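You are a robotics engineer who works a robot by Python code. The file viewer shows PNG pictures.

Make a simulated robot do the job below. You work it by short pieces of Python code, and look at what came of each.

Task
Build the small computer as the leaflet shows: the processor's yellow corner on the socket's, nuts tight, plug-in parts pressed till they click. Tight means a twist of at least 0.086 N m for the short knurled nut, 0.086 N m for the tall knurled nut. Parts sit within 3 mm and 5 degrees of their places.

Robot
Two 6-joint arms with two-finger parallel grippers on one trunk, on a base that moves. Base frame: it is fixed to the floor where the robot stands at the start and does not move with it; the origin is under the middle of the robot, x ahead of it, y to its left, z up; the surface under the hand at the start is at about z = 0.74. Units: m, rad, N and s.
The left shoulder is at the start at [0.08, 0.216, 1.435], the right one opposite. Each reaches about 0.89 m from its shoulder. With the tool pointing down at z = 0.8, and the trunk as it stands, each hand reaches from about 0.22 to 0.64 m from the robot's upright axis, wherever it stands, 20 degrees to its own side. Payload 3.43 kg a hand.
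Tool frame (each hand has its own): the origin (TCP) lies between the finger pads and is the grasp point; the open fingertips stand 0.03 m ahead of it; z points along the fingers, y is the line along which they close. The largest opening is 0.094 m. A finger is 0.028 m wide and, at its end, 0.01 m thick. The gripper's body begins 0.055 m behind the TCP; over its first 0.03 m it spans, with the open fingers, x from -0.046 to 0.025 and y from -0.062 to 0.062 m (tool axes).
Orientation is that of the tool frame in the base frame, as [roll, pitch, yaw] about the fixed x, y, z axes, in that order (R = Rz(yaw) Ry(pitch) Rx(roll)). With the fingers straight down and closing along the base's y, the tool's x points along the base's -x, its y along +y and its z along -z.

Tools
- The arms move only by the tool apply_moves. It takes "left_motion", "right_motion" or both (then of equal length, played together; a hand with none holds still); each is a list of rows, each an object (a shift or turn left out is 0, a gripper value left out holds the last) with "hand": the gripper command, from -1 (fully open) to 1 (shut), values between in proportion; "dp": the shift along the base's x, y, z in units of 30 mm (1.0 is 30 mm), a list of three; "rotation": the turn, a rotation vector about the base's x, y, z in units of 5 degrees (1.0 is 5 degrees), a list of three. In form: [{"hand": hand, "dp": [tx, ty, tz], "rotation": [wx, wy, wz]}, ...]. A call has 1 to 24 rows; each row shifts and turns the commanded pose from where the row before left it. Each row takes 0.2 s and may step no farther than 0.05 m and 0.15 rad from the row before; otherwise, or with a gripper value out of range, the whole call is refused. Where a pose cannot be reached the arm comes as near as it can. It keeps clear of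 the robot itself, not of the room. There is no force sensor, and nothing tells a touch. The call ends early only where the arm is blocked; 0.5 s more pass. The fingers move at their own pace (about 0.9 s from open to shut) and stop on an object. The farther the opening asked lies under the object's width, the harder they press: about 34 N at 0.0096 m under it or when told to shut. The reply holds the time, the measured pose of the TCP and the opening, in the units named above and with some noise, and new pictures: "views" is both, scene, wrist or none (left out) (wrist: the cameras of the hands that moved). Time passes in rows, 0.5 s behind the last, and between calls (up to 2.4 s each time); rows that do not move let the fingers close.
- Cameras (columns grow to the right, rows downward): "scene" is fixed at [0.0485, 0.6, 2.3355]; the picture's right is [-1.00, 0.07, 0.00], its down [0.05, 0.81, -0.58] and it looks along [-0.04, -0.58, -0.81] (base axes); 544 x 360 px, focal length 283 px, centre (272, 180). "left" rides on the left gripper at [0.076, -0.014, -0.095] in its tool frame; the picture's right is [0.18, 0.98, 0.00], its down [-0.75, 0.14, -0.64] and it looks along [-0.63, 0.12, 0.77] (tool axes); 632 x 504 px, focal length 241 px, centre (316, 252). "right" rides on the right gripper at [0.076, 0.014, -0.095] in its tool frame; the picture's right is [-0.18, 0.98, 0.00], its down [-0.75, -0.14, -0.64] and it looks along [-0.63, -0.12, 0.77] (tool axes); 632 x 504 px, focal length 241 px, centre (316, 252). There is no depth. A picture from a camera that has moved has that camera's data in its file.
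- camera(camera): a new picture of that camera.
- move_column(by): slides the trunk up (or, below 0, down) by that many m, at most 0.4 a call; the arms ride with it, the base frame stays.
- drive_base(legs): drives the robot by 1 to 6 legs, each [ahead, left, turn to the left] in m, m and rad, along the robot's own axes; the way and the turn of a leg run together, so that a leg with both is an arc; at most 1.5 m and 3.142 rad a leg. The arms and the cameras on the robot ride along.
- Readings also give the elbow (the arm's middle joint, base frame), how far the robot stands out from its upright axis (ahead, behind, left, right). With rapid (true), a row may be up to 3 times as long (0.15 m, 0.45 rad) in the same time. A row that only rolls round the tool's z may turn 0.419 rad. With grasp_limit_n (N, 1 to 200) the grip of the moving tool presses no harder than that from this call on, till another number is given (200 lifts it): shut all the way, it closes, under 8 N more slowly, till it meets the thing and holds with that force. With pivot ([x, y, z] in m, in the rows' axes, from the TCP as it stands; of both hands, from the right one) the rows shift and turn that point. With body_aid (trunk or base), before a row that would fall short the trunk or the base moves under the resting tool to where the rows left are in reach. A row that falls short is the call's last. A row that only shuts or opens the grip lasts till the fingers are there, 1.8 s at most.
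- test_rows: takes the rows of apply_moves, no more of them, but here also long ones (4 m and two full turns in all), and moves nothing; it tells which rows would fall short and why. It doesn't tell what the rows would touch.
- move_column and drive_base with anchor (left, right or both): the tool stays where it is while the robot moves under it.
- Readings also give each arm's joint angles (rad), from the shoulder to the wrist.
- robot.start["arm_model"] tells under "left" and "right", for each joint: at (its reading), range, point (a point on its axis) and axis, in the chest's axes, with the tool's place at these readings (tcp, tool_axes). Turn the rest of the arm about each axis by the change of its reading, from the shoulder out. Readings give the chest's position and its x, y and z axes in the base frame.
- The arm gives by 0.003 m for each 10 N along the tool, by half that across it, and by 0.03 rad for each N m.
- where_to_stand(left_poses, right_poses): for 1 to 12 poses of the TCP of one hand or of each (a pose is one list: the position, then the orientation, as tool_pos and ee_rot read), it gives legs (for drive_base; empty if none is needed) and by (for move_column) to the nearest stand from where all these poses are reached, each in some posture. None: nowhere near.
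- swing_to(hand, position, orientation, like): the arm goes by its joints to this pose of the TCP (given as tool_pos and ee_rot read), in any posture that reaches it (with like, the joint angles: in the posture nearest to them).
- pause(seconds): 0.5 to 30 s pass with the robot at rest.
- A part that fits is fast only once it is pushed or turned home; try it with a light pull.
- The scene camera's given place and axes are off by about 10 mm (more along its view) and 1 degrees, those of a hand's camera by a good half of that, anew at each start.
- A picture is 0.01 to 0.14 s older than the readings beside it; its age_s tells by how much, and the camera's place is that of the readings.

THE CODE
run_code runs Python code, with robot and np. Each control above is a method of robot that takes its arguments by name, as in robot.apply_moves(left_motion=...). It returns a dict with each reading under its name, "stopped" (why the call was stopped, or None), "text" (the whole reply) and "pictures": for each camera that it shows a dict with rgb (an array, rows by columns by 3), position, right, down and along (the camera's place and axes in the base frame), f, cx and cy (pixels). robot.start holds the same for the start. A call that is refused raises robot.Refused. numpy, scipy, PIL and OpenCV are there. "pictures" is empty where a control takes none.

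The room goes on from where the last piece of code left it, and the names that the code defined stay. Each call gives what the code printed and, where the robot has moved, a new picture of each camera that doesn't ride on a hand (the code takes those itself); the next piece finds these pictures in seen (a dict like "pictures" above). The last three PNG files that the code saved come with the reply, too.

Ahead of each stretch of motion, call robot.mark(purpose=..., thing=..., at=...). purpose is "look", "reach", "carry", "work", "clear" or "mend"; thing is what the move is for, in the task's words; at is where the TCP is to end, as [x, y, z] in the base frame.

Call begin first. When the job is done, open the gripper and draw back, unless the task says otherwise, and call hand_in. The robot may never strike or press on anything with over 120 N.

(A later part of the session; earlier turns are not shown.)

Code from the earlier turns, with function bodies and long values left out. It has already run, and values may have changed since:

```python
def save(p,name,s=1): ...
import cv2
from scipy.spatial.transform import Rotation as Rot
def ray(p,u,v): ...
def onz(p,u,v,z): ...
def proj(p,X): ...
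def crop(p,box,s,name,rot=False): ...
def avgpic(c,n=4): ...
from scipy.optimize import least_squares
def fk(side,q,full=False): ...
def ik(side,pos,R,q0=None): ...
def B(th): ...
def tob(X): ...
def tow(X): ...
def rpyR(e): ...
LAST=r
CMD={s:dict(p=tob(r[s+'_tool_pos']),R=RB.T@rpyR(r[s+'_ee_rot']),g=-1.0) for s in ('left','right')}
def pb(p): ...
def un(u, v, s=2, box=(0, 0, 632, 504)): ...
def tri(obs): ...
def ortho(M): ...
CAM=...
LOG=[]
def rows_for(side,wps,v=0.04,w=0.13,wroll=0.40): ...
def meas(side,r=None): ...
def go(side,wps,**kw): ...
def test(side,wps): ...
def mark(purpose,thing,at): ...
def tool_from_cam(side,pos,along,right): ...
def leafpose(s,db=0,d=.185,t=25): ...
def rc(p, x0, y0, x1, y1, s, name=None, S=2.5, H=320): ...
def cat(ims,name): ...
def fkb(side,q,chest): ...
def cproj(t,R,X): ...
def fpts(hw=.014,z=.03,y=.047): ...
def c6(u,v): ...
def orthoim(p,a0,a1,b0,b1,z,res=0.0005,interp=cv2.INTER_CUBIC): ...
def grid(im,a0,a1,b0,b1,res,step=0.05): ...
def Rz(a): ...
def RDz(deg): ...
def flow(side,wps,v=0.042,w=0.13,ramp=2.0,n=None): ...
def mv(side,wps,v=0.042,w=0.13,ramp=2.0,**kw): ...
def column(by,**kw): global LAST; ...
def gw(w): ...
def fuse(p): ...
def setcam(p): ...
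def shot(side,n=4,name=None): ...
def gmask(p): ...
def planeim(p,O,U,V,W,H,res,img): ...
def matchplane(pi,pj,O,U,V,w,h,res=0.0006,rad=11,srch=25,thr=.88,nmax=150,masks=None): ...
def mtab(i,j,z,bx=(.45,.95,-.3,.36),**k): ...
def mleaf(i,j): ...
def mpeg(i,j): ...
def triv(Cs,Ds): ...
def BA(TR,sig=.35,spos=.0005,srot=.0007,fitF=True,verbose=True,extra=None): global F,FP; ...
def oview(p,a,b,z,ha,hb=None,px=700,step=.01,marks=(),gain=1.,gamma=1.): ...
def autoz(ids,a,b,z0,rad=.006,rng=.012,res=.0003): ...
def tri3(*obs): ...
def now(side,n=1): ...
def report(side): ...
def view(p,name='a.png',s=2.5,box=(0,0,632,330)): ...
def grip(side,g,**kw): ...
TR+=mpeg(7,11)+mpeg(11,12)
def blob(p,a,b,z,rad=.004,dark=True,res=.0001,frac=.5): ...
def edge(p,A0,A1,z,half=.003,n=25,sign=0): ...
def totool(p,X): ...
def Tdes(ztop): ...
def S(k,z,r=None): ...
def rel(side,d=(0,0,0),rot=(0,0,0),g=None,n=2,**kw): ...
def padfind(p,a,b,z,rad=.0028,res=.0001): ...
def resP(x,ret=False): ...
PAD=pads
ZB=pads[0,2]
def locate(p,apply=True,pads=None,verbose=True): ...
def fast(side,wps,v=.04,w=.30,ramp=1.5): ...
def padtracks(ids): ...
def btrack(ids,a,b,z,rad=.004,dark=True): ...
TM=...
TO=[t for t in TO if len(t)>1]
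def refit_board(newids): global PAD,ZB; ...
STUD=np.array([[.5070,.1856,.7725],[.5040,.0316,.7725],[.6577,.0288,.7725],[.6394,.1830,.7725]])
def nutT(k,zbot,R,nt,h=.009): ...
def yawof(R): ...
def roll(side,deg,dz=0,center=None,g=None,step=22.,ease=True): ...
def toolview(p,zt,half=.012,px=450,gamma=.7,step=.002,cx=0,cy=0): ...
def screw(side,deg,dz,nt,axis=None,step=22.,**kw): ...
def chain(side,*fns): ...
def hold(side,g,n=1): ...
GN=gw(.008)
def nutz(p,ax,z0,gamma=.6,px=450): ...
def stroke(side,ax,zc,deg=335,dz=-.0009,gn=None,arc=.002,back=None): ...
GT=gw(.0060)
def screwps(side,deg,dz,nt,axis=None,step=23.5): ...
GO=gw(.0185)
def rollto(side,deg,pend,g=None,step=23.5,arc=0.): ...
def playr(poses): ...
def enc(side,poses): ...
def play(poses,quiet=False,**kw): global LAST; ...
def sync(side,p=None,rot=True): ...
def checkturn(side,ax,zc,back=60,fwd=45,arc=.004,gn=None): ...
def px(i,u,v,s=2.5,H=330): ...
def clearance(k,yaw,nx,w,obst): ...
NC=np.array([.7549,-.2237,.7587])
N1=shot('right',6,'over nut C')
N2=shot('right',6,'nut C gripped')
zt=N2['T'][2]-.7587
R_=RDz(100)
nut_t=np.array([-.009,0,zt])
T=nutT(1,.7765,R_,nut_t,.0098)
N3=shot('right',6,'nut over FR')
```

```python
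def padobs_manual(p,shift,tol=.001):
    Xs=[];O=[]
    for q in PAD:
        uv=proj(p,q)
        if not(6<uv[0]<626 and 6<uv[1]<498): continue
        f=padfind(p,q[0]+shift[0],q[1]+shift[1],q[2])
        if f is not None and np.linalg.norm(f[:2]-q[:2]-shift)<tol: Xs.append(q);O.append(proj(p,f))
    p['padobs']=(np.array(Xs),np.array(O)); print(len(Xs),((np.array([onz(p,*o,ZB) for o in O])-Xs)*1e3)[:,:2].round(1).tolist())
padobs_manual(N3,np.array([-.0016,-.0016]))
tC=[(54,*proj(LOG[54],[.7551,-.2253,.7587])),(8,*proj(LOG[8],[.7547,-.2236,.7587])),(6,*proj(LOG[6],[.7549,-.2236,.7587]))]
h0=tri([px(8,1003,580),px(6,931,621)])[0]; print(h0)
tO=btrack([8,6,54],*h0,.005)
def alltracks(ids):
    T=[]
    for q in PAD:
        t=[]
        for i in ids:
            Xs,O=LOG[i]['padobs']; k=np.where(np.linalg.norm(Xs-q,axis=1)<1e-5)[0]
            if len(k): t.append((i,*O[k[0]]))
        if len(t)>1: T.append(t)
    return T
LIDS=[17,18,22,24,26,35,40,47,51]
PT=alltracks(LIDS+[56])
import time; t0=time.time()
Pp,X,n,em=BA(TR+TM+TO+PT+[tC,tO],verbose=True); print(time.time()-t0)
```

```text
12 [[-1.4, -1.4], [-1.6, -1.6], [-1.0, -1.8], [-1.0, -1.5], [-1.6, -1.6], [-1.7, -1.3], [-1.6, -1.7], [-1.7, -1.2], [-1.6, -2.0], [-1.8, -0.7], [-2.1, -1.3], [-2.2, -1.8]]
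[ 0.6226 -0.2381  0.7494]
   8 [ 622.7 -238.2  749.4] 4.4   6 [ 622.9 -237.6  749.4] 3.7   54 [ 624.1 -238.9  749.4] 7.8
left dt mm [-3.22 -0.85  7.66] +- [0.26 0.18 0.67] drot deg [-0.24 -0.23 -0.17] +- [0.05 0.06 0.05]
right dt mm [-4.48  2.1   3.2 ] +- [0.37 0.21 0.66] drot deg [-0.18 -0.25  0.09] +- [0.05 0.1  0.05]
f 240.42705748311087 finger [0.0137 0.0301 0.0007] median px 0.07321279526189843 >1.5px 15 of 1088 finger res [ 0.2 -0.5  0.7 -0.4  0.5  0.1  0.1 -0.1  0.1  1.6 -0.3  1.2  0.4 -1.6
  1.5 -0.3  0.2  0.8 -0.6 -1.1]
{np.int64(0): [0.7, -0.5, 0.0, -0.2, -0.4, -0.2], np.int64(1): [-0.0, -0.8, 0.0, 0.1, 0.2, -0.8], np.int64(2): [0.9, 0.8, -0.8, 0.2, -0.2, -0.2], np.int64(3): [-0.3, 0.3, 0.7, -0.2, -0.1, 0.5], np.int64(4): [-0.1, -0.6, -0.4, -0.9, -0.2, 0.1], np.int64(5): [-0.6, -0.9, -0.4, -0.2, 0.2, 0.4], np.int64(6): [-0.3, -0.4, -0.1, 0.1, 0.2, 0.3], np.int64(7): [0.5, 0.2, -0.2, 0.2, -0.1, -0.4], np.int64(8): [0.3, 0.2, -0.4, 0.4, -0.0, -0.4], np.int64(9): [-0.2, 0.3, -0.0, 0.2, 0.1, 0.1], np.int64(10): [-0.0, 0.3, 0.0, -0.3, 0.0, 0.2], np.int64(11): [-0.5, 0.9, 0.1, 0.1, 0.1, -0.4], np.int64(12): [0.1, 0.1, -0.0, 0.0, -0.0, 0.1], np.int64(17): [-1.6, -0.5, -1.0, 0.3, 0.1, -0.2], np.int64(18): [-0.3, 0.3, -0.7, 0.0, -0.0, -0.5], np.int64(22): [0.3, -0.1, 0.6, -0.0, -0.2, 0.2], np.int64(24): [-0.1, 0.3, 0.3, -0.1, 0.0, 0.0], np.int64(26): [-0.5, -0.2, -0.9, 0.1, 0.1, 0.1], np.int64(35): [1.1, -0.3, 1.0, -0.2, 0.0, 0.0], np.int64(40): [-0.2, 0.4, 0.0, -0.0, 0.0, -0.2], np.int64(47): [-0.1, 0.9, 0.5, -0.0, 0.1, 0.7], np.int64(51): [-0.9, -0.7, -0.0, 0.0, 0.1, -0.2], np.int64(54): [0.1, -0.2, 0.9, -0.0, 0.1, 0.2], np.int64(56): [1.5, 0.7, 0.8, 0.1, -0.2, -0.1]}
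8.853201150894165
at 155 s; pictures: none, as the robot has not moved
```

```python
def padscore(p):
    return cv2.GaussianBlur(p['rgb'][...,0].astype(np.float32),(0,0),.7)-cv2.GaussianBlur(p['rgb'][...,0].astype(np.float32),(0,0),3)
def locate(p,apply=True,pads=None,verbose=True,sp=9e-4):
    s=p['side']; T0,R0_=p['T0'],p['Rt0']; p['T'],p['Rt']=T0.copy(),R0_.copy(); setcam(p); m=gmask(p)
    P_=[]
    for q in (PAD if pads is None else pads):
        if (q-p['position'])@p['along']<.03: continue
        uv=proj(p,q)
        if 8<uv[0]<624 and 8<uv[1]<496 and m[int(uv[1]),int(uv[0])]: P_.append(q)
    if len(P_)<4: print('locate: too few pads in view',len(P_)); return None
    P_=np.array(P_); sc=np.clip(padscore(p),-10,35); g=np.arange(-.003,.0031,.0003); best=(-1e9,)
    for da in g:
        for db in g:
            uv=(proj(p,P_+[da,db,0])-.5).astype(np.float32); v=cv2.remap(sc,uv[None,:,0],uv[None,:,1],cv2.INTER_LINEAR).sum()
            if v>best[0]: best=(v,da,db)
    x=np.r_[-best[1]/sp,-best[2]/sp,0,0,0,0]; p['T']=T0+x[:3]*sp; setcam(p)
    for it in range(2):
        O=[];Xs=[]
        for q in P_:
            f=padfind(p,q[0],q[1],q[2])
            if f is not None and np.linalg.norm(f-q)<(.0012 if it==0 else .0007): O.append(proj(p,f));Xs.append(q)
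        if len(O)<4: print('locate: too few pads',len(O)); p['T'],p['Rt']=T0.copy(),R0_.copy(); setcam(p); return None
        O=np.array(O);Xs=np.array(Xs)
        def f(e):
            T=T0+e[:3]*sp;R=Rot.from_rotvec(e[3:]*9e-4).as_matrix()@R0_
            r=(cproj(T+R@CAM[s]['t'],R@CAM[s]['R'],Xs)-O)/.25; nn=np.linalg.norm(r,axis=1)+1e-9
            return np.r_[(r*np.sqrt(np.log1p(nn**2)/nn**2)[:,None]).ravel(),e]
        x=least_squares(f,x).x
        p['T']=T0+x[:3]*sp;p['Rt']=Rot.from_rotvec(x[3:]*9e-4).as_matrix()@R0_;setcam(p)
    e=np.linalg.norm(proj(p,Xs)-O,axis=1); p['padobs']=(Xs[e<1],O[e<1]); p['shift']=p['T']-T0
    if verbose: print('locate',p['id'],len(O),'pads; med px %.2f'%np.median(e),'shift mm',(x[:3]*sp*1e3).round(2),'deg',np.degrees(x[3:]*9e-4).round(2))
    return x
for i in LIDS+[50,52,53]: locate(LOG[i])
locate(N3)
nut_t=np.array([-.0084,-.0002,zt])
nw=N3['T']+N3['Rt']@nut_t; print('nut top',nw,'off',(nw-STUD[1])*1e3)
cat([toolview(N3,zt,px=600,gamma=.6,cx=-.009),oview(N3,*STUD[1][:2],ZB,.012,px=600,step=.002,gamma=.6,marks=[list(STUD[1][:2])+[ZB,.002]])],'b.png')
```

```text
locate 17 24 pads; med px 0.07 shift mm [-0.61 -0.12 -0.08] deg [0.01 0.01 0.  ]
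locate 18 27 pads; med px 0.05 shift mm [0.05 0.33 0.19] deg [-0.01 -0.01 -0.01]
locate 22 12 pads; med px 0.12 shift mm [ 0.34 -0.12  0.5 ] deg [-0.01 -0.01 -0.01]
locate 24 12 pads; med px 0.09 shift mm [0.26 0.26 0.56] deg [-0.    0.01  0.02]
locate 26 14 pads; med px 0.13 shift mm [ 0.01  0.07 -0.02] deg [0.   0.01 0.02]
locate 35 17 pads; med px 0.06 shift mm [0.8  0.09 1.04] deg [-0.01 -0.01  0.  ]
locate 40 16 pads; med px 0.37 shift mm [0. 0. 0.] deg [0. 0. 0.]
locate 47 18 pads; med px 0.14 shift mm [0.19 0.58 0.71] deg [0.01 0.01 0.05]
locate 51 11 pads; med px 0.12 shift mm [-0.13 -0.33  0.27] deg [-0.    0.    0.01]
locate 50 18 pads; med px 0.11 shift mm [ 0.53 -0.07  0.74] deg [ 0.   -0.    0.05]
locate 52 18 pads; med px 0.11 shift mm [ 0.15 -0.5   0.48] deg [0.   0.01 0.04]
locate 53 12 pads; med px 0.16 shift mm [0.27 0.26 0.67] deg [-0.01  0.02  0.  ]
locate: too few pads 0
nut top [0.5034 0.0308 0.786 ] off [-0.6124 -0.0123 13.4948]
at 155 s; pictures: b.png
```

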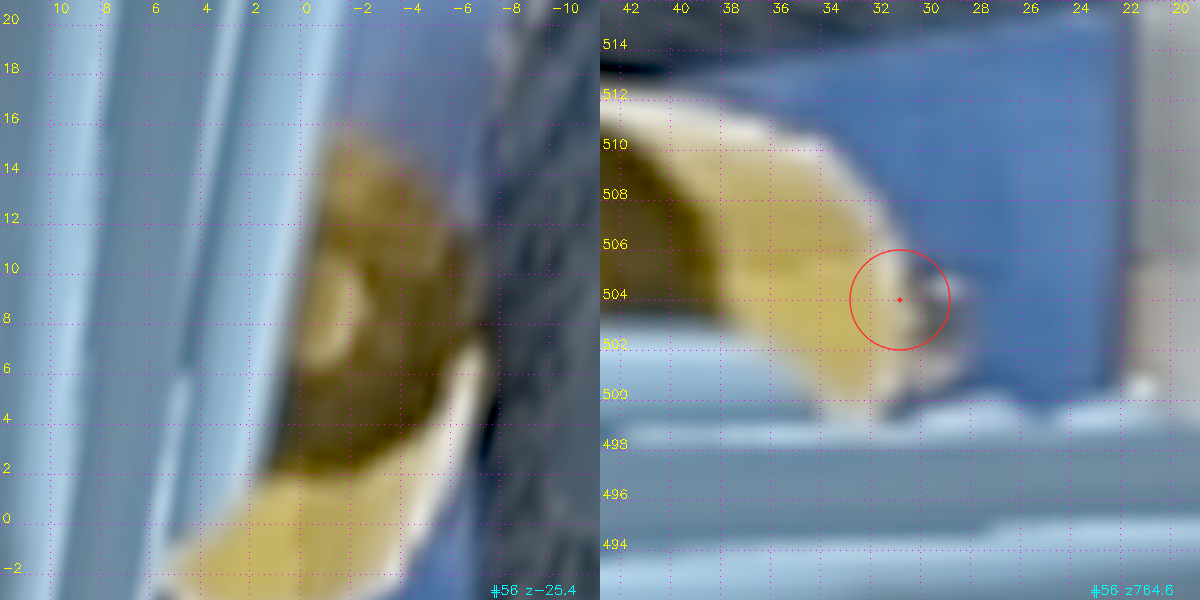

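```python
oldP=PAD.copy()
refit_board(LIDS+[50,52,53]); dP=(PAD-oldP).mean(0); STUD+=dP; print(STUD)
def locate(p,apply=True,pads=None,verbose=True,sp=9e-4,rng=.003):
    s=p['side']; T0,R0_=p['T0'],p['Rt0']; p['T'],p['Rt']=T0.copy(),R0_.copy(); setcam(p); m=gmask(p)
    P_=[]
    for q in (PAD if pads is None else pads):
        if (q-p['position'])@p['along']<.03: continue
        uv=proj(p,q)
        if 8<uv[0]<624 and 8<uv[1]<496 and m[int(uv[1]),int(uv[0])]: P_.append(q)
    if len(P_)<4: print('locate: too few pads in view',len(P_)); return None
    P_=np.array(P_); cand=[]
    for q in P_:
        for da,db in [(0,0),(1,1),(1,-1),(-1,1),(-1,-1)]:
            f=padfind(p,q[0]+da*.0015,q[1]+db*.0015,q[2])
            if f is not None and np.linalg.norm(f-q)<rng*1.3 and not any(k is q and np.linalg.norm(d-(f-q))<.0004 for k,d in cand): cand.append((q,f-q))
    if len(cand)<4: print('locate: too few pads',len(cand)); return None
    D=np.array([d for q,d in cand]); cnt=(np.linalg.norm(D[:,None]-D[None],axis=2)<.0008).sum(1); d0=np.median(D[np.linalg.norm(D-D[cnt.argmax()],axis=1)<.0008],0)
    x=np.r_[-d0/sp,0,0,0]; p['T']=T0+x[:3]*sp; setcam(p)
    for it in range(2):
        O=[];Xs=[]
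        for q in P_:
            f=padfind(p,q[0],q[1],q[2])
            if f is not None and np.linalg.norm(f-q)<(.0012 if it==0 else .0007): O.append(proj(p,f));Xs.append(q)
        if len(O)<4: print('locate: too few pads',len(O),d0); p['T'],p['Rt']=T0.copy(),R0_.copy(); setcam(p); return None
        O=np.array(O);Xs=np.array(Xs)
        def f(e):
            T=T0+e[:3]*sp;R=Rot.from_rotvec(e[3:]*9e-4).as_matrix()@R0_
            r=(cproj(T+R@CAM[s]['t'],R@CAM[s]['R'],Xs)-O)/.25; nn=np.linalg.norm(r,axis=1)+1e-9
            return np.r_[(r*np.sqrt(np.log1p(nn**2)/nn**2)[:,None]).ravel(),e]
        x=least_squares(lambda e:f(e-5),x+5).x-5
        p['T']=T0+x[:3]*sp;p['Rt']=Rot.from_rotvec(x[3:]*9e-4).as_matrix()@R0_;setcam(p)
    e=np.linalg.norm(proj(p,Xs)-O,axis=1); p['padobs']=(Xs[e<1],O[e<1]); p['shift']=p['T']-T0
    if verbose: print('locate',p['id'],len(O),'pads; med px %.2f'%np.median(e),'shift mm',(x[:3]*sp*1e3).round(2),'deg',np.degrees(x[3:]*9e-4).round(2))
    return x
locate(LOG[40]); locate(N3)
nw=N3['T']+N3['Rt']@nut_t; print('nut top',nw,'off',(nw-STUD[1])*1e3)
cat([oview(N3,*STUD[1][:2],ZB,.012,px=600,step=.002,gamma=.6,marks=[list(STUD[1][:2])+[ZB,.002]]),oview(N3,*STUD[2][:2],ZB,.012,px=600,step=.002,gamma=.9,marks=[list(STUD[2][:2])+[ZB,.002],list(STUD[2])])],'b.png')
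```

```text
zb 0.7642576469900341 mean shift [-0.1564 -0.0058 -0.3807] yaw change -0.8521737009334389
5 [-0.2 -0.5 -0.3] 0.12; 7 [ 0.3  0.1 -0. ] 0.09; 11 [-0.1  0.3  0.4] 0.13; 17 [-0.7 -0.2 -0.6] 0.09; 18 [-0.   0.3 -0.3] 0.07; 22 [ 0.1 -0.1  0.1] 0.12; 24 [0.  0.2 0.1] 0.06; 26 [-0.1 -0.  -0.5] 0.06; 35 [ 0.6 -0.1  0.5] 0.05; 40 [-0.   0.3 -0.1] 0.07; 47 [0.  0.5 0.2] 0.07; 51 [-0.3 -0.4 -0.1] 0.06; 50 [ 0.3 -0.1  0.2] 0.07; 52 [ 0.  -0.5  0. ] 0.1; 53 [0.  0.1 0.2] 0.14; [[0.507  0.1848 0.7721]
 [0.5038 0.0308 0.7721]
 [0.6578 0.0282 0.7721]
 [0.6398 0.1823 0.7721]]
locate 40 16 pads; med px 0.06 shift mm [-0.02  0.28 -0.07] deg [ 0.   -0.   -0.02]
locate: too few pads 3 [-0.0013 -0.0008  0.    ]
nut top [0.5034 0.0308 0.786 ] off [-0.456  -0.0065 13.8755]
at 155 s; pictures: b.png
```

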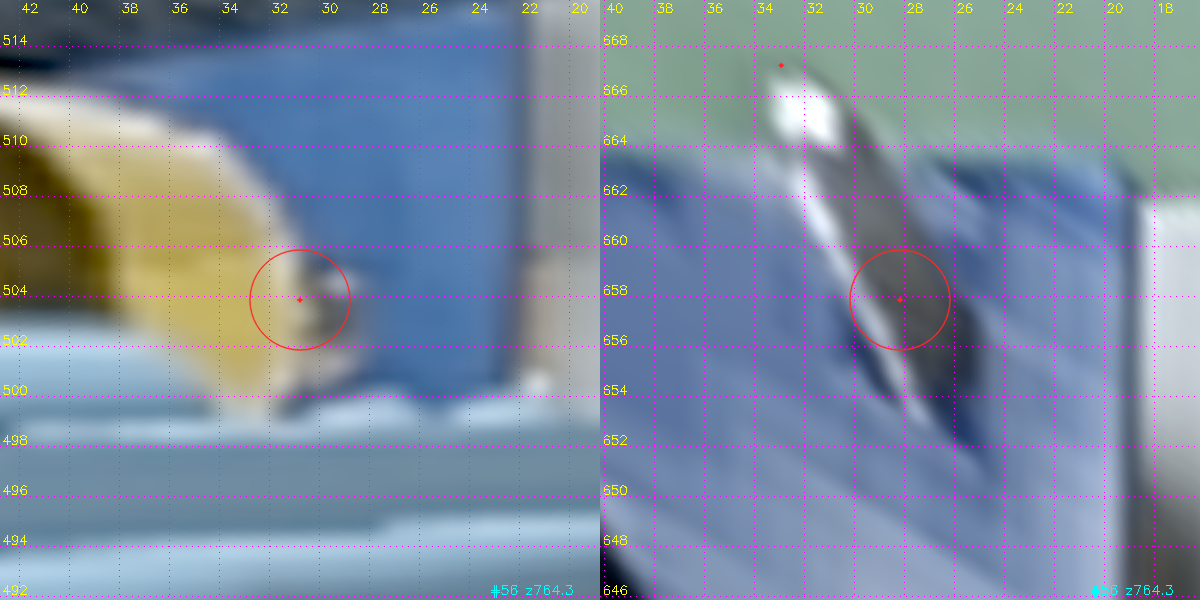

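```python
def gmask(p):
    s=p['side']; m=np.full((504,632),255,np.uint8); h=p['w']/2
    for sg in (-1,1):
        pts=[[x,sg*y,z] for x,y,z in [(.016,h-.002,.033),(-.016,h-.002,.033),(.016,h+.013,.033),(-.016,h+.013,.033),(.017,h+.018,.002),(-.017,h+.018,.002),(.018,h-.004,0),(-.018,h-.004,0),(.018,h-.004,-.055),(-.018,h-.004,-.055),(.018,h+.019,-.055),(-.018,h+.019,-.055)]]
        uv=cproj(CAM[s]['t'],CAM[s]['R'],pts); cv2.fillConvexPoly(m,cv2.convexHull(uv.astype(np.int32)),0)
    poly=np.array([[112,324],[490,280],[548,360],[632,480],[632,504],[0,504],[60,430]]) if s=='right' else np.array([[518,333],[122,300],[50,400],[0,480],[0,504],[632,504],[572,430]])
    cv2.fillPoly(m,[poly.astype(np.int32)],0); return m
locate(N3)
nw=N3['T']+N3['Rt']@nut_t; off=(nw-STUD[1])*1e3; print('off',off)
rel('right',(-.4,-.4,-3.5),n=1)
rel('right',(0,0,-6.2),n=2)
N4=shot('right',4,'nut on FR'); locate(N4)
nw=N4['T']+N4['Rt']@nut_t; print('nut top',nw,'off',(nw-STUD[1])*1e3)
cat([toolview(N4,zt,px=500,gamma=.6,cx=-.009),nutz(N4,STUD[1],.7773,px=500)],'a.png')
```

```text
locate 56 7 pads; med px 0.19 shift mm [0.59 0.18 0.74] deg [ 0. -0.  0.]
off [ 0.1316  0.174  14.617 ]
right t 155.4 cmd [0.5051 0.0215 0.8079] is-cmd mm [ 0.3 -0.2 -0.3] rot err deg [ 0.07  0.23 -0.07] w 0.014 q [-0.625, -0.084, 0.0, 1.951, 0.003, -1.869, -1.089] chest z 1.3187
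right t 156.1 cmd [0.5051 0.0215 0.8016] is-cmd mm [0.1 0.2 0.6] rot err deg [ 0.1   0.12 -0.08] w 0.014 q [-0.627, -0.087, 0.0, 1.939, 0.002, -1.852, -1.087] chest z 1.3187
shot 57 right nut on FR
locate 57 6 pads; med px 0.20 shift mm [ 0.22 -0.1   0.67] deg [ 0. -0. -0.]
nut top [0.5041 0.0301 0.7775] off [ 0.2881 -0.6794  5.4263]
at 156 s; pictures: scene, a.png
```

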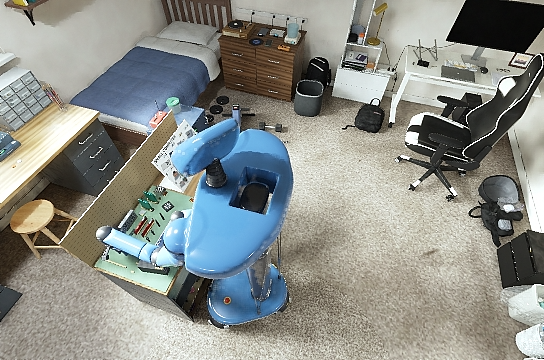

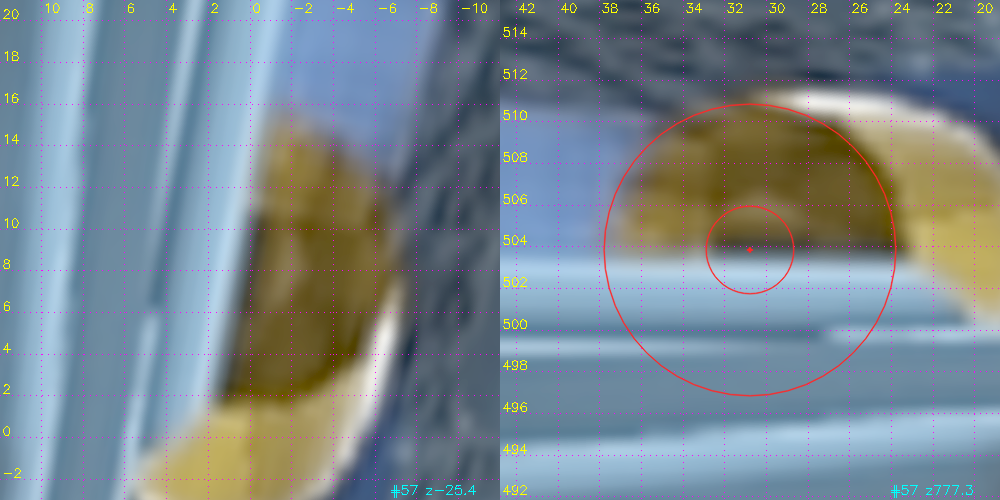

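```python
def arcposes(ax,nx,y0,y1,z0,z1,g,fr=None):
    if fr is None:
        n=int(np.ceil(abs(y1-y0)/24.5+.6)); sp=np.ones(n); sp[-1]=.35; sp[0]=.85; fr=np.cumsum(sp)/sp.sum()
    out=[]
    for t in fr:
        R=RDz(y0+(y1-y0)*t); out.append((np.r_[ax[:2],z0+(z1-z0)*t]-R@np.array([nx,0,0]),R,g))
    return out
def cycles(side,ax,nx,yhi,ylo,z,n,gn=None,zmin=0):
    """z: TCP height at the start of the first stroke"""
    ps=[]; c=CMD[side]; last=(c['p'],c['R'],c['g']); dz=(yhi-ylo)/360*.0007
    for i in range(n):
        y=yawof(last[1]); y=y+360*np.round((ylo-y)/360)
        ps+=[(last[0],last[1],GO)]; ps+=arcposes(ax,nx,y,yhi,last[0][2],z,GO); l=ps[-1]
        ps+=[(l[0],l[1],gn or GN)]; ps+=arcposes(ax,nx,yhi,ylo,z,max(z-dz,zmin),gn or GN); last=ps[-1]; z=max(z-dz,zmin)
    k=len(ps)//n; per=max(1,24//k)*k
    for i in range(0,len(ps),per):
        if not play({side:ps[i:i+per]},rapid=True): break
    return z
AXR=[.5039,.0300]
mark('work','short knurled nut',[.513,.030,.80])
play({'right':arcposes(AXR,-.0084,100,3,.8016,.8012,GN)},rapid=True)
N5=shot('right',4,'nut turn'); locate(N5); print('nut',N5['T']+N5['Rt']@nut_t)
z=cycles('right',AXR,-.0095,100,0,.8025,2)
N6=shot('right',4,'nut turn'); locate(N6); print(N6['T'])
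view(N6); cat([nutz(N5,STUD[1],.7772),nutz(N6,STUD[1],.7768),toolview(N6,N6['T'][2]-.7768,cx=-.009)],'b.png')
```

```text
right t 157.5 cmd [0.4954 0.0296 0.8013] is-cmd mm [-1.6  0.5  0.6] rot err deg [-0.2  -0.18  0.15] w 0.014 q [-0.674, -0.098, 0.0, 1.95, -0.005, -1.85, 0.644] chest z 1.3187
shot 58 right nut turn
locate 58 12 pads; med px 0.13 shift mm [0.78 0.45 0.7 ] deg [-0.01 -0.    0.02]
nut [0.5031 0.0307 0.7773]
right t 164.0 cmd [0.4943 0.0301 0.8022] is-cmd mm [-1.4  0.3  0.4] rot err deg [ 0.16 -0.18 -0.02] w 0.0135 q [-0.674, -0.101, 0.0, 1.953, 0.0, -1.847, 0.703] chest z 1.3187
shot 59 right nut turn
locate 59 14 pads; med px 0.09 shift mm [0.79 0.3  0.32] deg [-0.01  0.    0.01]
[0.4937 0.0307 0.8031]
at 164 s; pictures: scene, a.png, b.png
```

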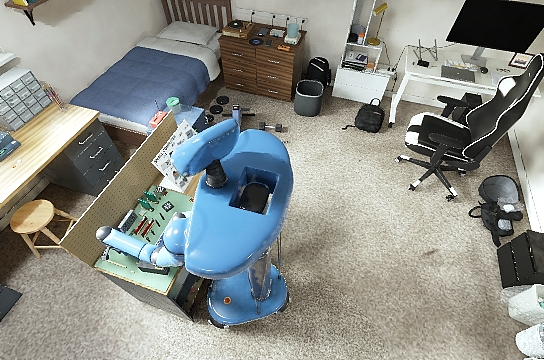

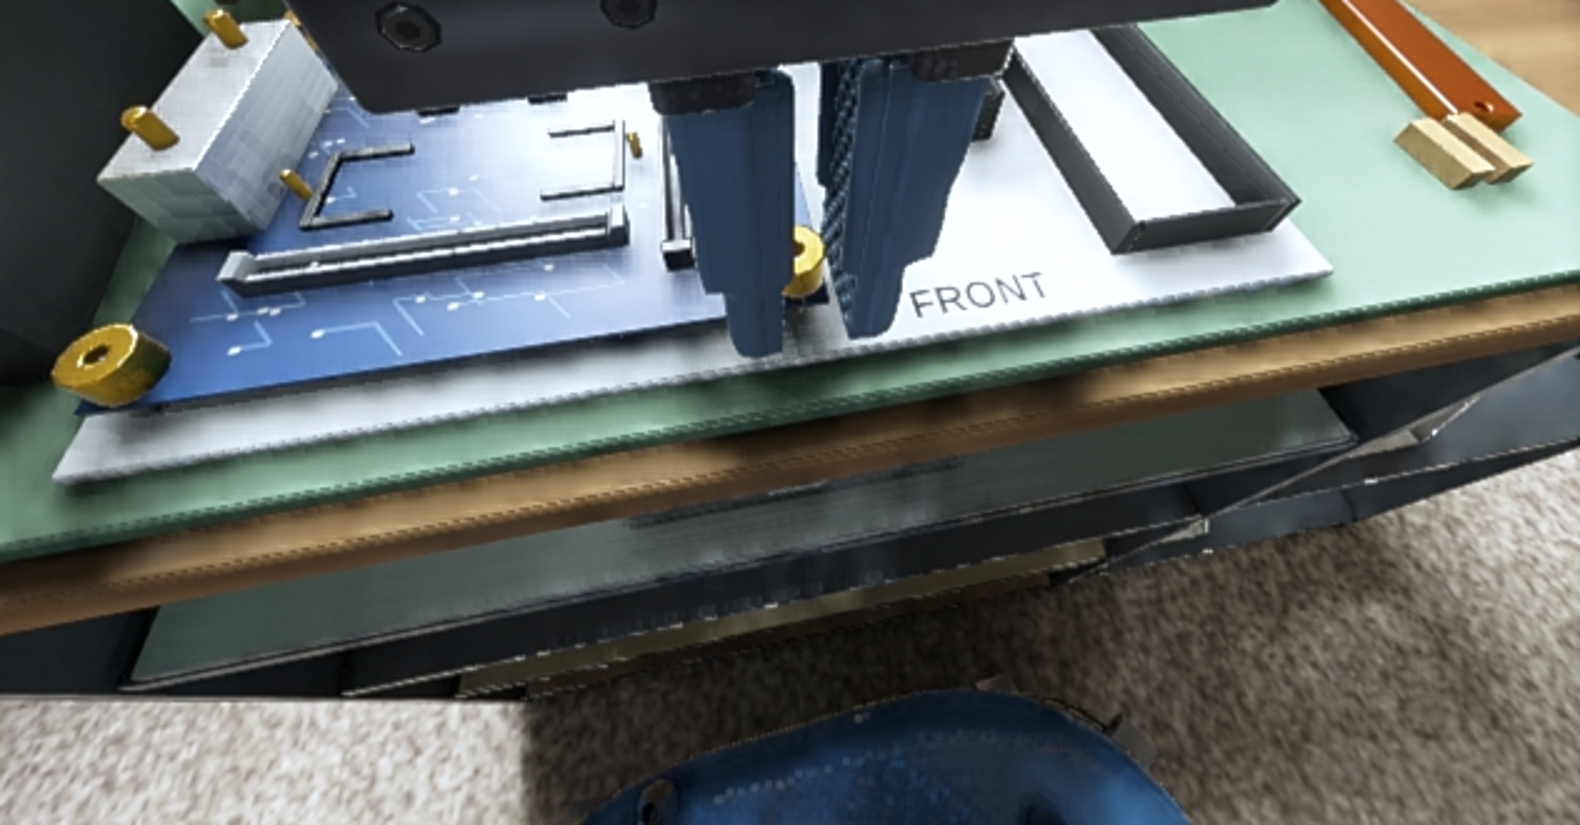

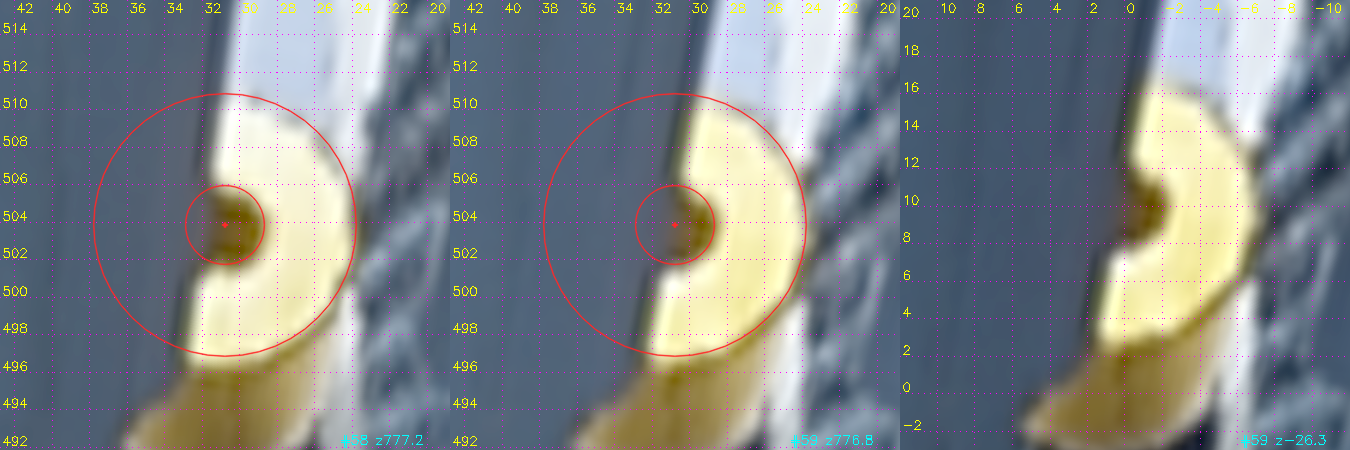

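```python
z=cycles('right',[.5036,.0302],-.0095,100,0,z-.0004,6)
N7=shot('right',4,'nut turn'); locate(N7); print(N7['T'],z)
cat([nutz(N6,STUD[1],.7768),nutz(N7,STUD[1],.7756),toolview(N7,N7['T'][2]-.7756,cx=-.009)],'b.png')
```

```text
right t 170.7 cmd [0.4942 0.0304 0.8013] is-cmd mm [-1.3  0.3 -0.6] rot err deg [-0.14 -0.05  0.13] w 0.0133 q [-0.675, -0.099, 0.0, 1.946, -0.002, -1.847, 0.7] chest z 1.3187
right t 177.5 cmd [0.4942 0.0304 0.801 ] is-cmd mm [-1.2  0.2 -0.1] rot err deg [0.04 0.13 0.19] w 0.0132 q [-0.672, -0.099, 0.0, 1.946, 0.002, -1.848, 0.698] chest z 1.3187
right t 184.4 cmd [0.4942 0.0304 0.8004] is-cmd mm [-0.7  0.3  0.9] rot err deg [-0.12 -0.17  0.04] w 0.0133 q [-0.675, -0.098, 0.0, 1.946, -0.003, -1.847, 0.702] chest z 1.3187
shot 60 right nut turn
locate 60 13 pads; med px 0.14 shift mm [0.71 0.45 0.36] deg [-0.01  0.    0.  ]
[0.4947 0.031  0.8013] 0.8005444444444441
at 184 s; pictures: scene, b.png
```

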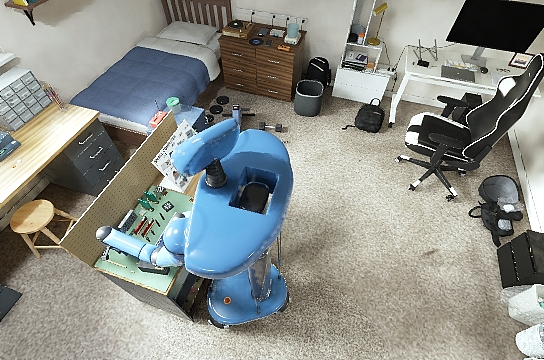

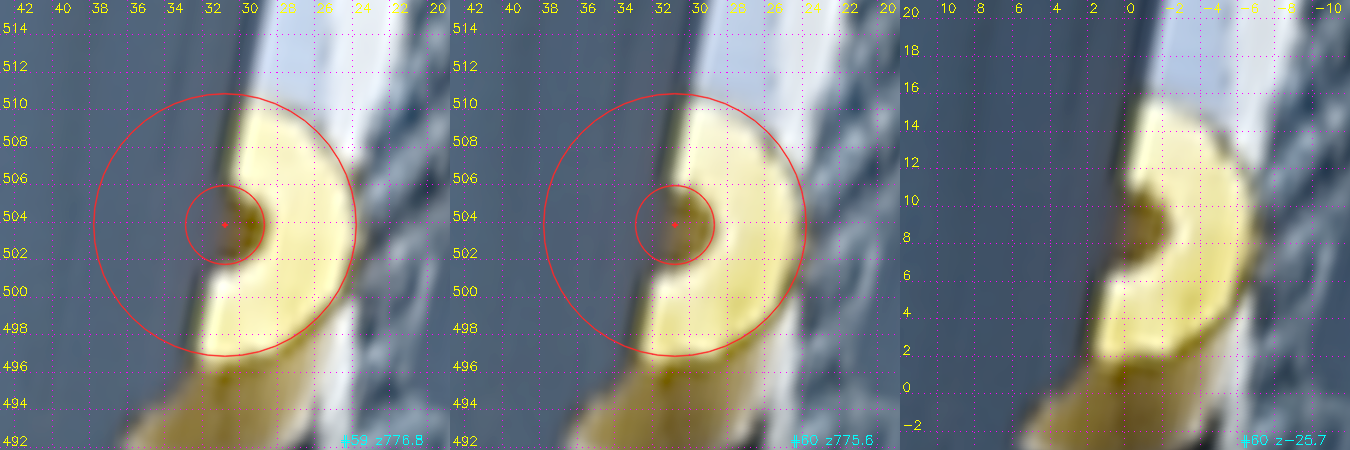

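```python
z=cycles('right',[.5036,.0302],-.0095,100,0,z,6)
N8=shot('right',6,'nut turn'); locate(N8); print(N8['T'],z)
cat([nutz(N7,STUD[1],.7756),nutz(N8,STUD[1],.7744),toolview(N8,N8['T'][2]-.7744,cx=-.009)],'b.png')
```

```text
right t 191.3 cmd [0.4942 0.0304 0.8001] is-cmd mm [-0.8 -0.3  0.2] rot err deg [ 0.   -0.27 -0.19] w 0.0133 q [-0.674, -0.101, 0.0, 1.946, -0.003, -1.841, 0.705] chest z 1.3187
right t 198.2 cmd [0.4942 0.0304 0.7998] is-cmd mm [-0.1  0.1  0.9] rot err deg [ 0.07 -0.2   0.05] w 0.0133 q [-0.674, -0.101, 0.0, 1.946, -0.002, -1.84, 0.702] chest z 1.3201
right t 204.9 cmd [0.4942 0.0304 0.7992] is-cmd mm [-0.3 -0.2  1.1] rot err deg [-0.32 -0.03  0.3 ] w 0.0133 q [-0.675, -0.098, 0.0, 1.941, -0.003, -1.845, 0.698] chest z 1.3199
shot 61 right nut turn
locate 61 14 pads; med px 0.13 shift mm [0.69 0.55 0.02] deg [-0.  0.  0.]
[0.4942 0.031  0.8003] 0.7993777777777771
at 205 s; pictures: scene, b.png
```

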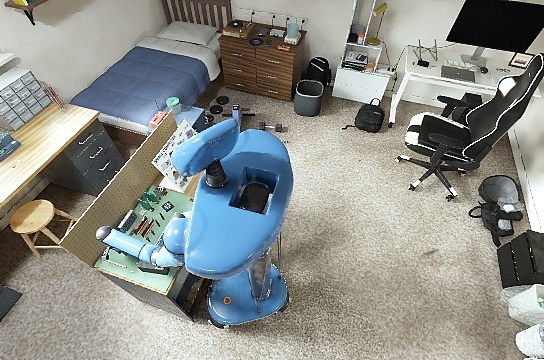

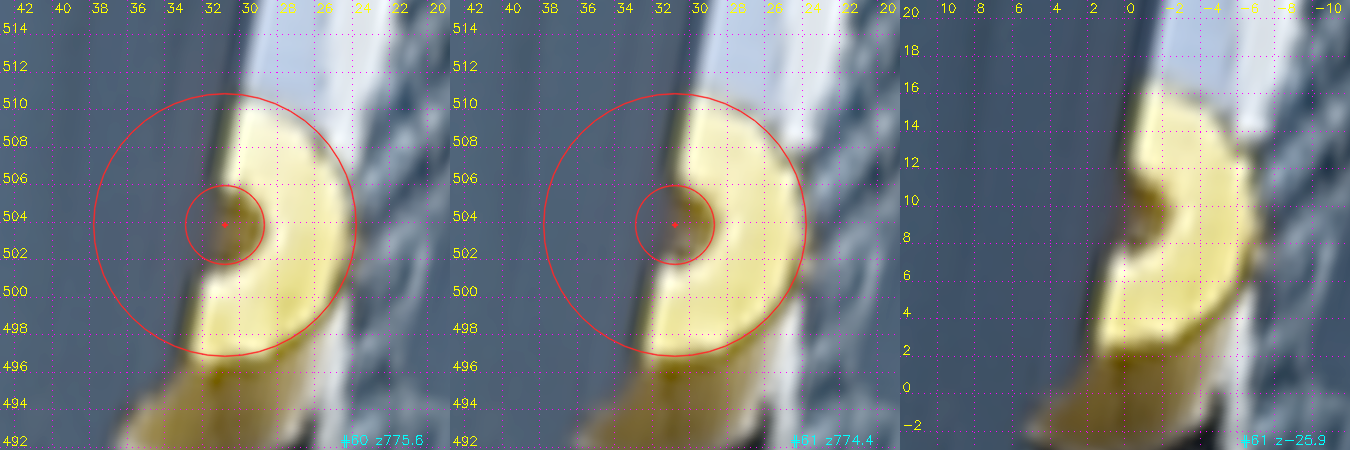

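```python
z=cycles('right',[.5036,.0302],-.0095,100,0,z-.0003,1,gn=GT)
N9=shot('right',6,'nut turn'); locate(N9)
z=cycles('right',[.5036,.0302],-.0095,100,0,z,1,gn=GT)
N10=shot('right',6,'nut turn'); locate(N10); print(N10['T'],z)
cat([nutz(p,STUD[1],.7741,px=600,gamma=1) for p in (N8,N9,N10)],'b.png')
```

```text
right t 208.8 cmd [0.4942 0.0304 0.7989] is-cmd mm [ 0.4 -0.4  0.5] rot err deg [-0.15  0.02  0.05] w 0.0138 q [-0.674, -0.098, 0.0, 1.939, -0.002, -1.843, 0.702] chest z 1.3199
shot 62 right nut turn
locate 62 13 pads; med px 0.11 shift mm [-0.26  0.6   0.07] deg [-0.   -0.    0.01]
right t 212.5 cmd [0.4942 0.0304 0.7986] is-cmd mm [-6.6 -0.4  0.2] rot err deg [ 0.22  0.99 -0.1 ] w 0.0117 q [-0.672, -0.103, 0.0, 1.941, 0.016, -1.85, 0.707] chest z 1.3189
shot 63 right nut turn
locate 63 13 pads; med px 0.11 shift mm [-0.03  0.58  0.18] deg [-0.01  0.01  0.01]
[0.4875 0.0311 0.7989] 0.7986888888888881
at 213 s; pictures: scene, b.png
```

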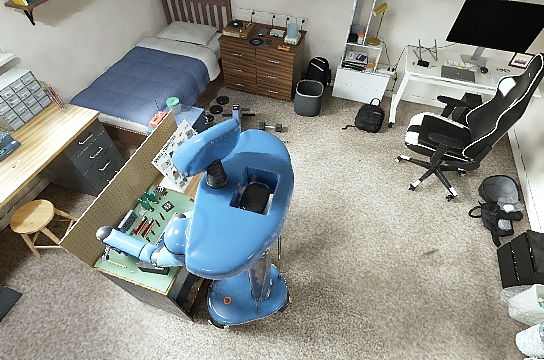

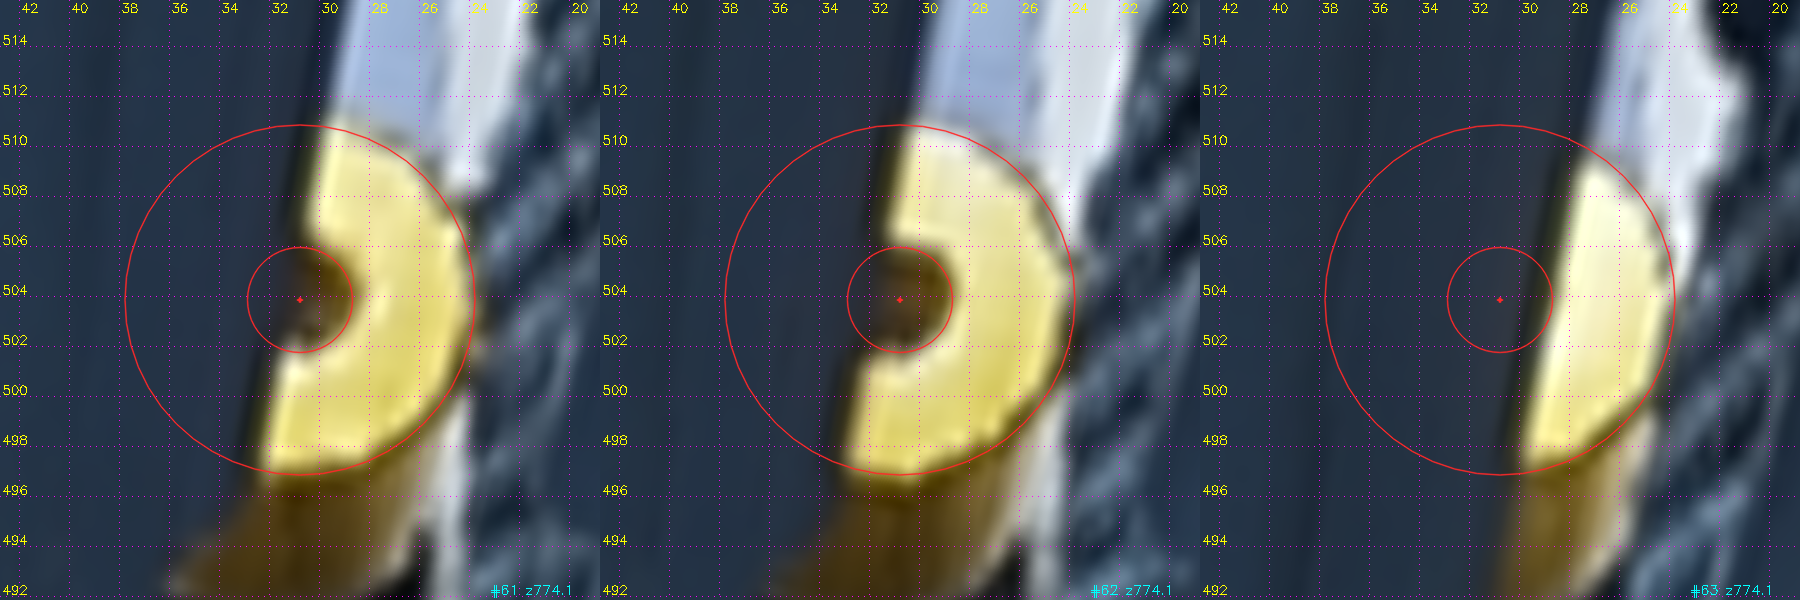

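```python
def check2(side,ax,nx,y0,z,gn=None,steps=(-15,-15)):
    c=CMD[side]; y=yawof(c['R']); y=y+360*np.round((y0-y)/360) if abs(y0-y)>180 else y
    ps=[(c['p'],c['R'],GO)]+arcposes(ax,nx,y,y0,c['p'][2],z,GO); ps+=[(ps[-1][0],ps[-1][1],gn or GT)]
    play({side:ps},rapid=True); ws=[LAST[side+'_gripper_width']]; sh=[shot(side,4,'check')]
    for s in steps:
        play({side:arcposes(ax,nx,y0,y0+s,z,z,gn or GT,fr=[.5,1] if abs(s)<30 else None)},rapid=True); y0+=s; ws.append(LAST[side+'_gripper_width']); sh.append(shot(side,4,'check'))
    print('widths',ws)
    for p in sh: locate(p,verbose=False)
    return sh
sh=check2('right',[.5036,.0302],-.007,45,.7992)
cat([nutz(p,STUD[1],.7743,px=600,gamma=.8) for p in sh],'b.png')
```

```text
right t 215.2 cmd [0.4987 0.0254 0.7992] is-cmd mm [-0.4 -0.9  0.5] rot err deg [ 0.08 -0.18  0.3 ] w 0.0134 q [-0.651, -0.103, 0.0, 1.944, 0.0, -1.838, -0.11] chest z 1.3199
shot 64 right check
right t 216.0 cmd [0.4976 0.0266 0.7992] is-cmd mm [ 0.7 -0.1  1.3] rot err deg [-0.19  0.03  0.13] w 0.0141 q [-0.658, -0.096, 0.0, 1.939, -0.002, -1.845, 0.161] chest z 1.32
shot 65 right check
right t 216.7 cmd [0.4968 0.0285 0.7992] is-cmd mm [0.7 0.1 1.3] rot err deg [-0.28  0.1   0.05] w 0.0136 q [-0.665, -0.093, 0.0, 1.937, -0.003, -1.848, 0.429] chest z 1.32
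shot 66 right check
widths [0.0134, 0.0141, 0.0136]
at 217 s; pictures: scene, b.png
```

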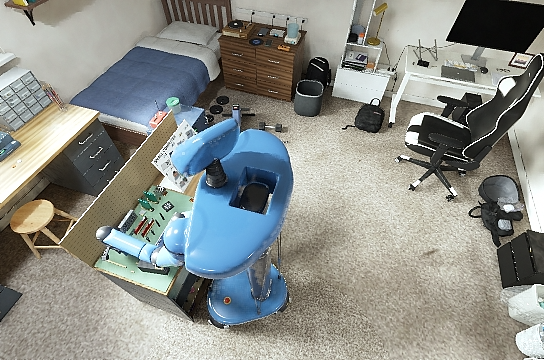

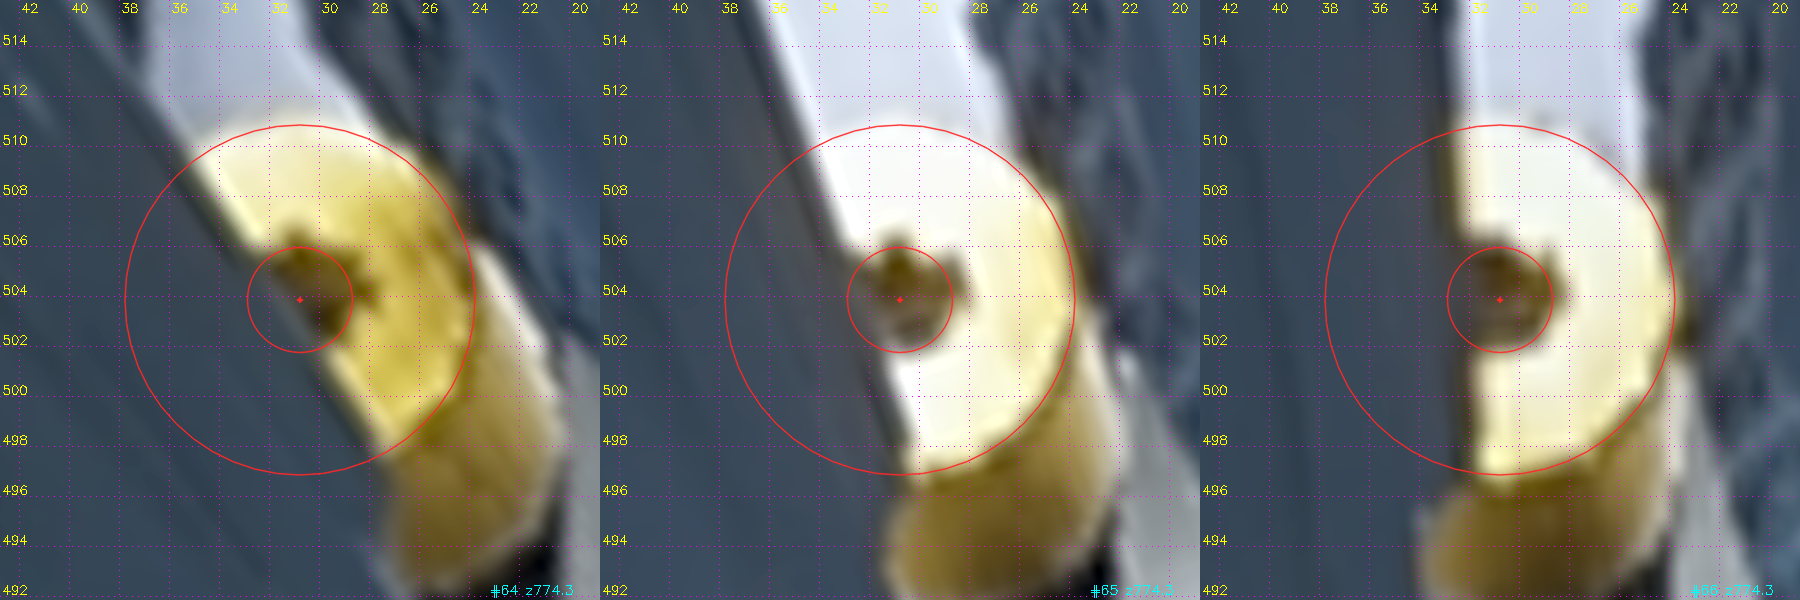

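```python
mark('clear','short knurled nut',[.50,.025,.83])
grip('right',GO)
ND=np.array([.8213,-.1805,.7585])
mark('reach','short knurled nut',[.8213,-.1855,.784])
mv('right',[dict(p=[.498,.026,.822],v=.02),dict(p=[.53,-.01,.84],R=RDz(5)),dict(p=[.64,-.13,.845],R=RDz(-45),g=gw(.022)),dict(p=[.75,-.185,.842],R=RDz(-90)),dict(p=[.8205,-.1855,.825],v=.025)],v=.04,ramp=1.5)
N1=shot('right',6,'over nut D'); view(N1); print(N1['T'])
cat([oview(N1,*ND,.035,px=800,step=.005,gamma=.7,marks=[list(ND)+[.0072]]),oview(N1,.84,-.21,.779,.035,px=800,step=.005,gamma=.7)],'b.png')
```

```text
right t 217.9 cmd [0.4968 0.0285 0.7992] is-cmd mm [ 0.1 -0.1  1.6] rot err deg [-0.28  0.14  0.  ] w 0.0183 q [-0.665, -0.094, 0.0, 1.939, -0.002, -1.85, 0.431] chest z 1.3199
right t 222.3 cmd [ 0.8204 -0.1855  0.825 ] is-cmd mm [-0.6 -0.8 -0.1] rot err deg [-0.1   0.19  0.19] w 0.0224 q [0.049, 0.653, 0.0, 0.96, -0.002, -1.614, 1.546] chest z 1.3199
shot 67 right over nut D
[ 0.8195 -0.1863  0.825 ]
at 222 s; pictures: scene, a.png, b.png
```

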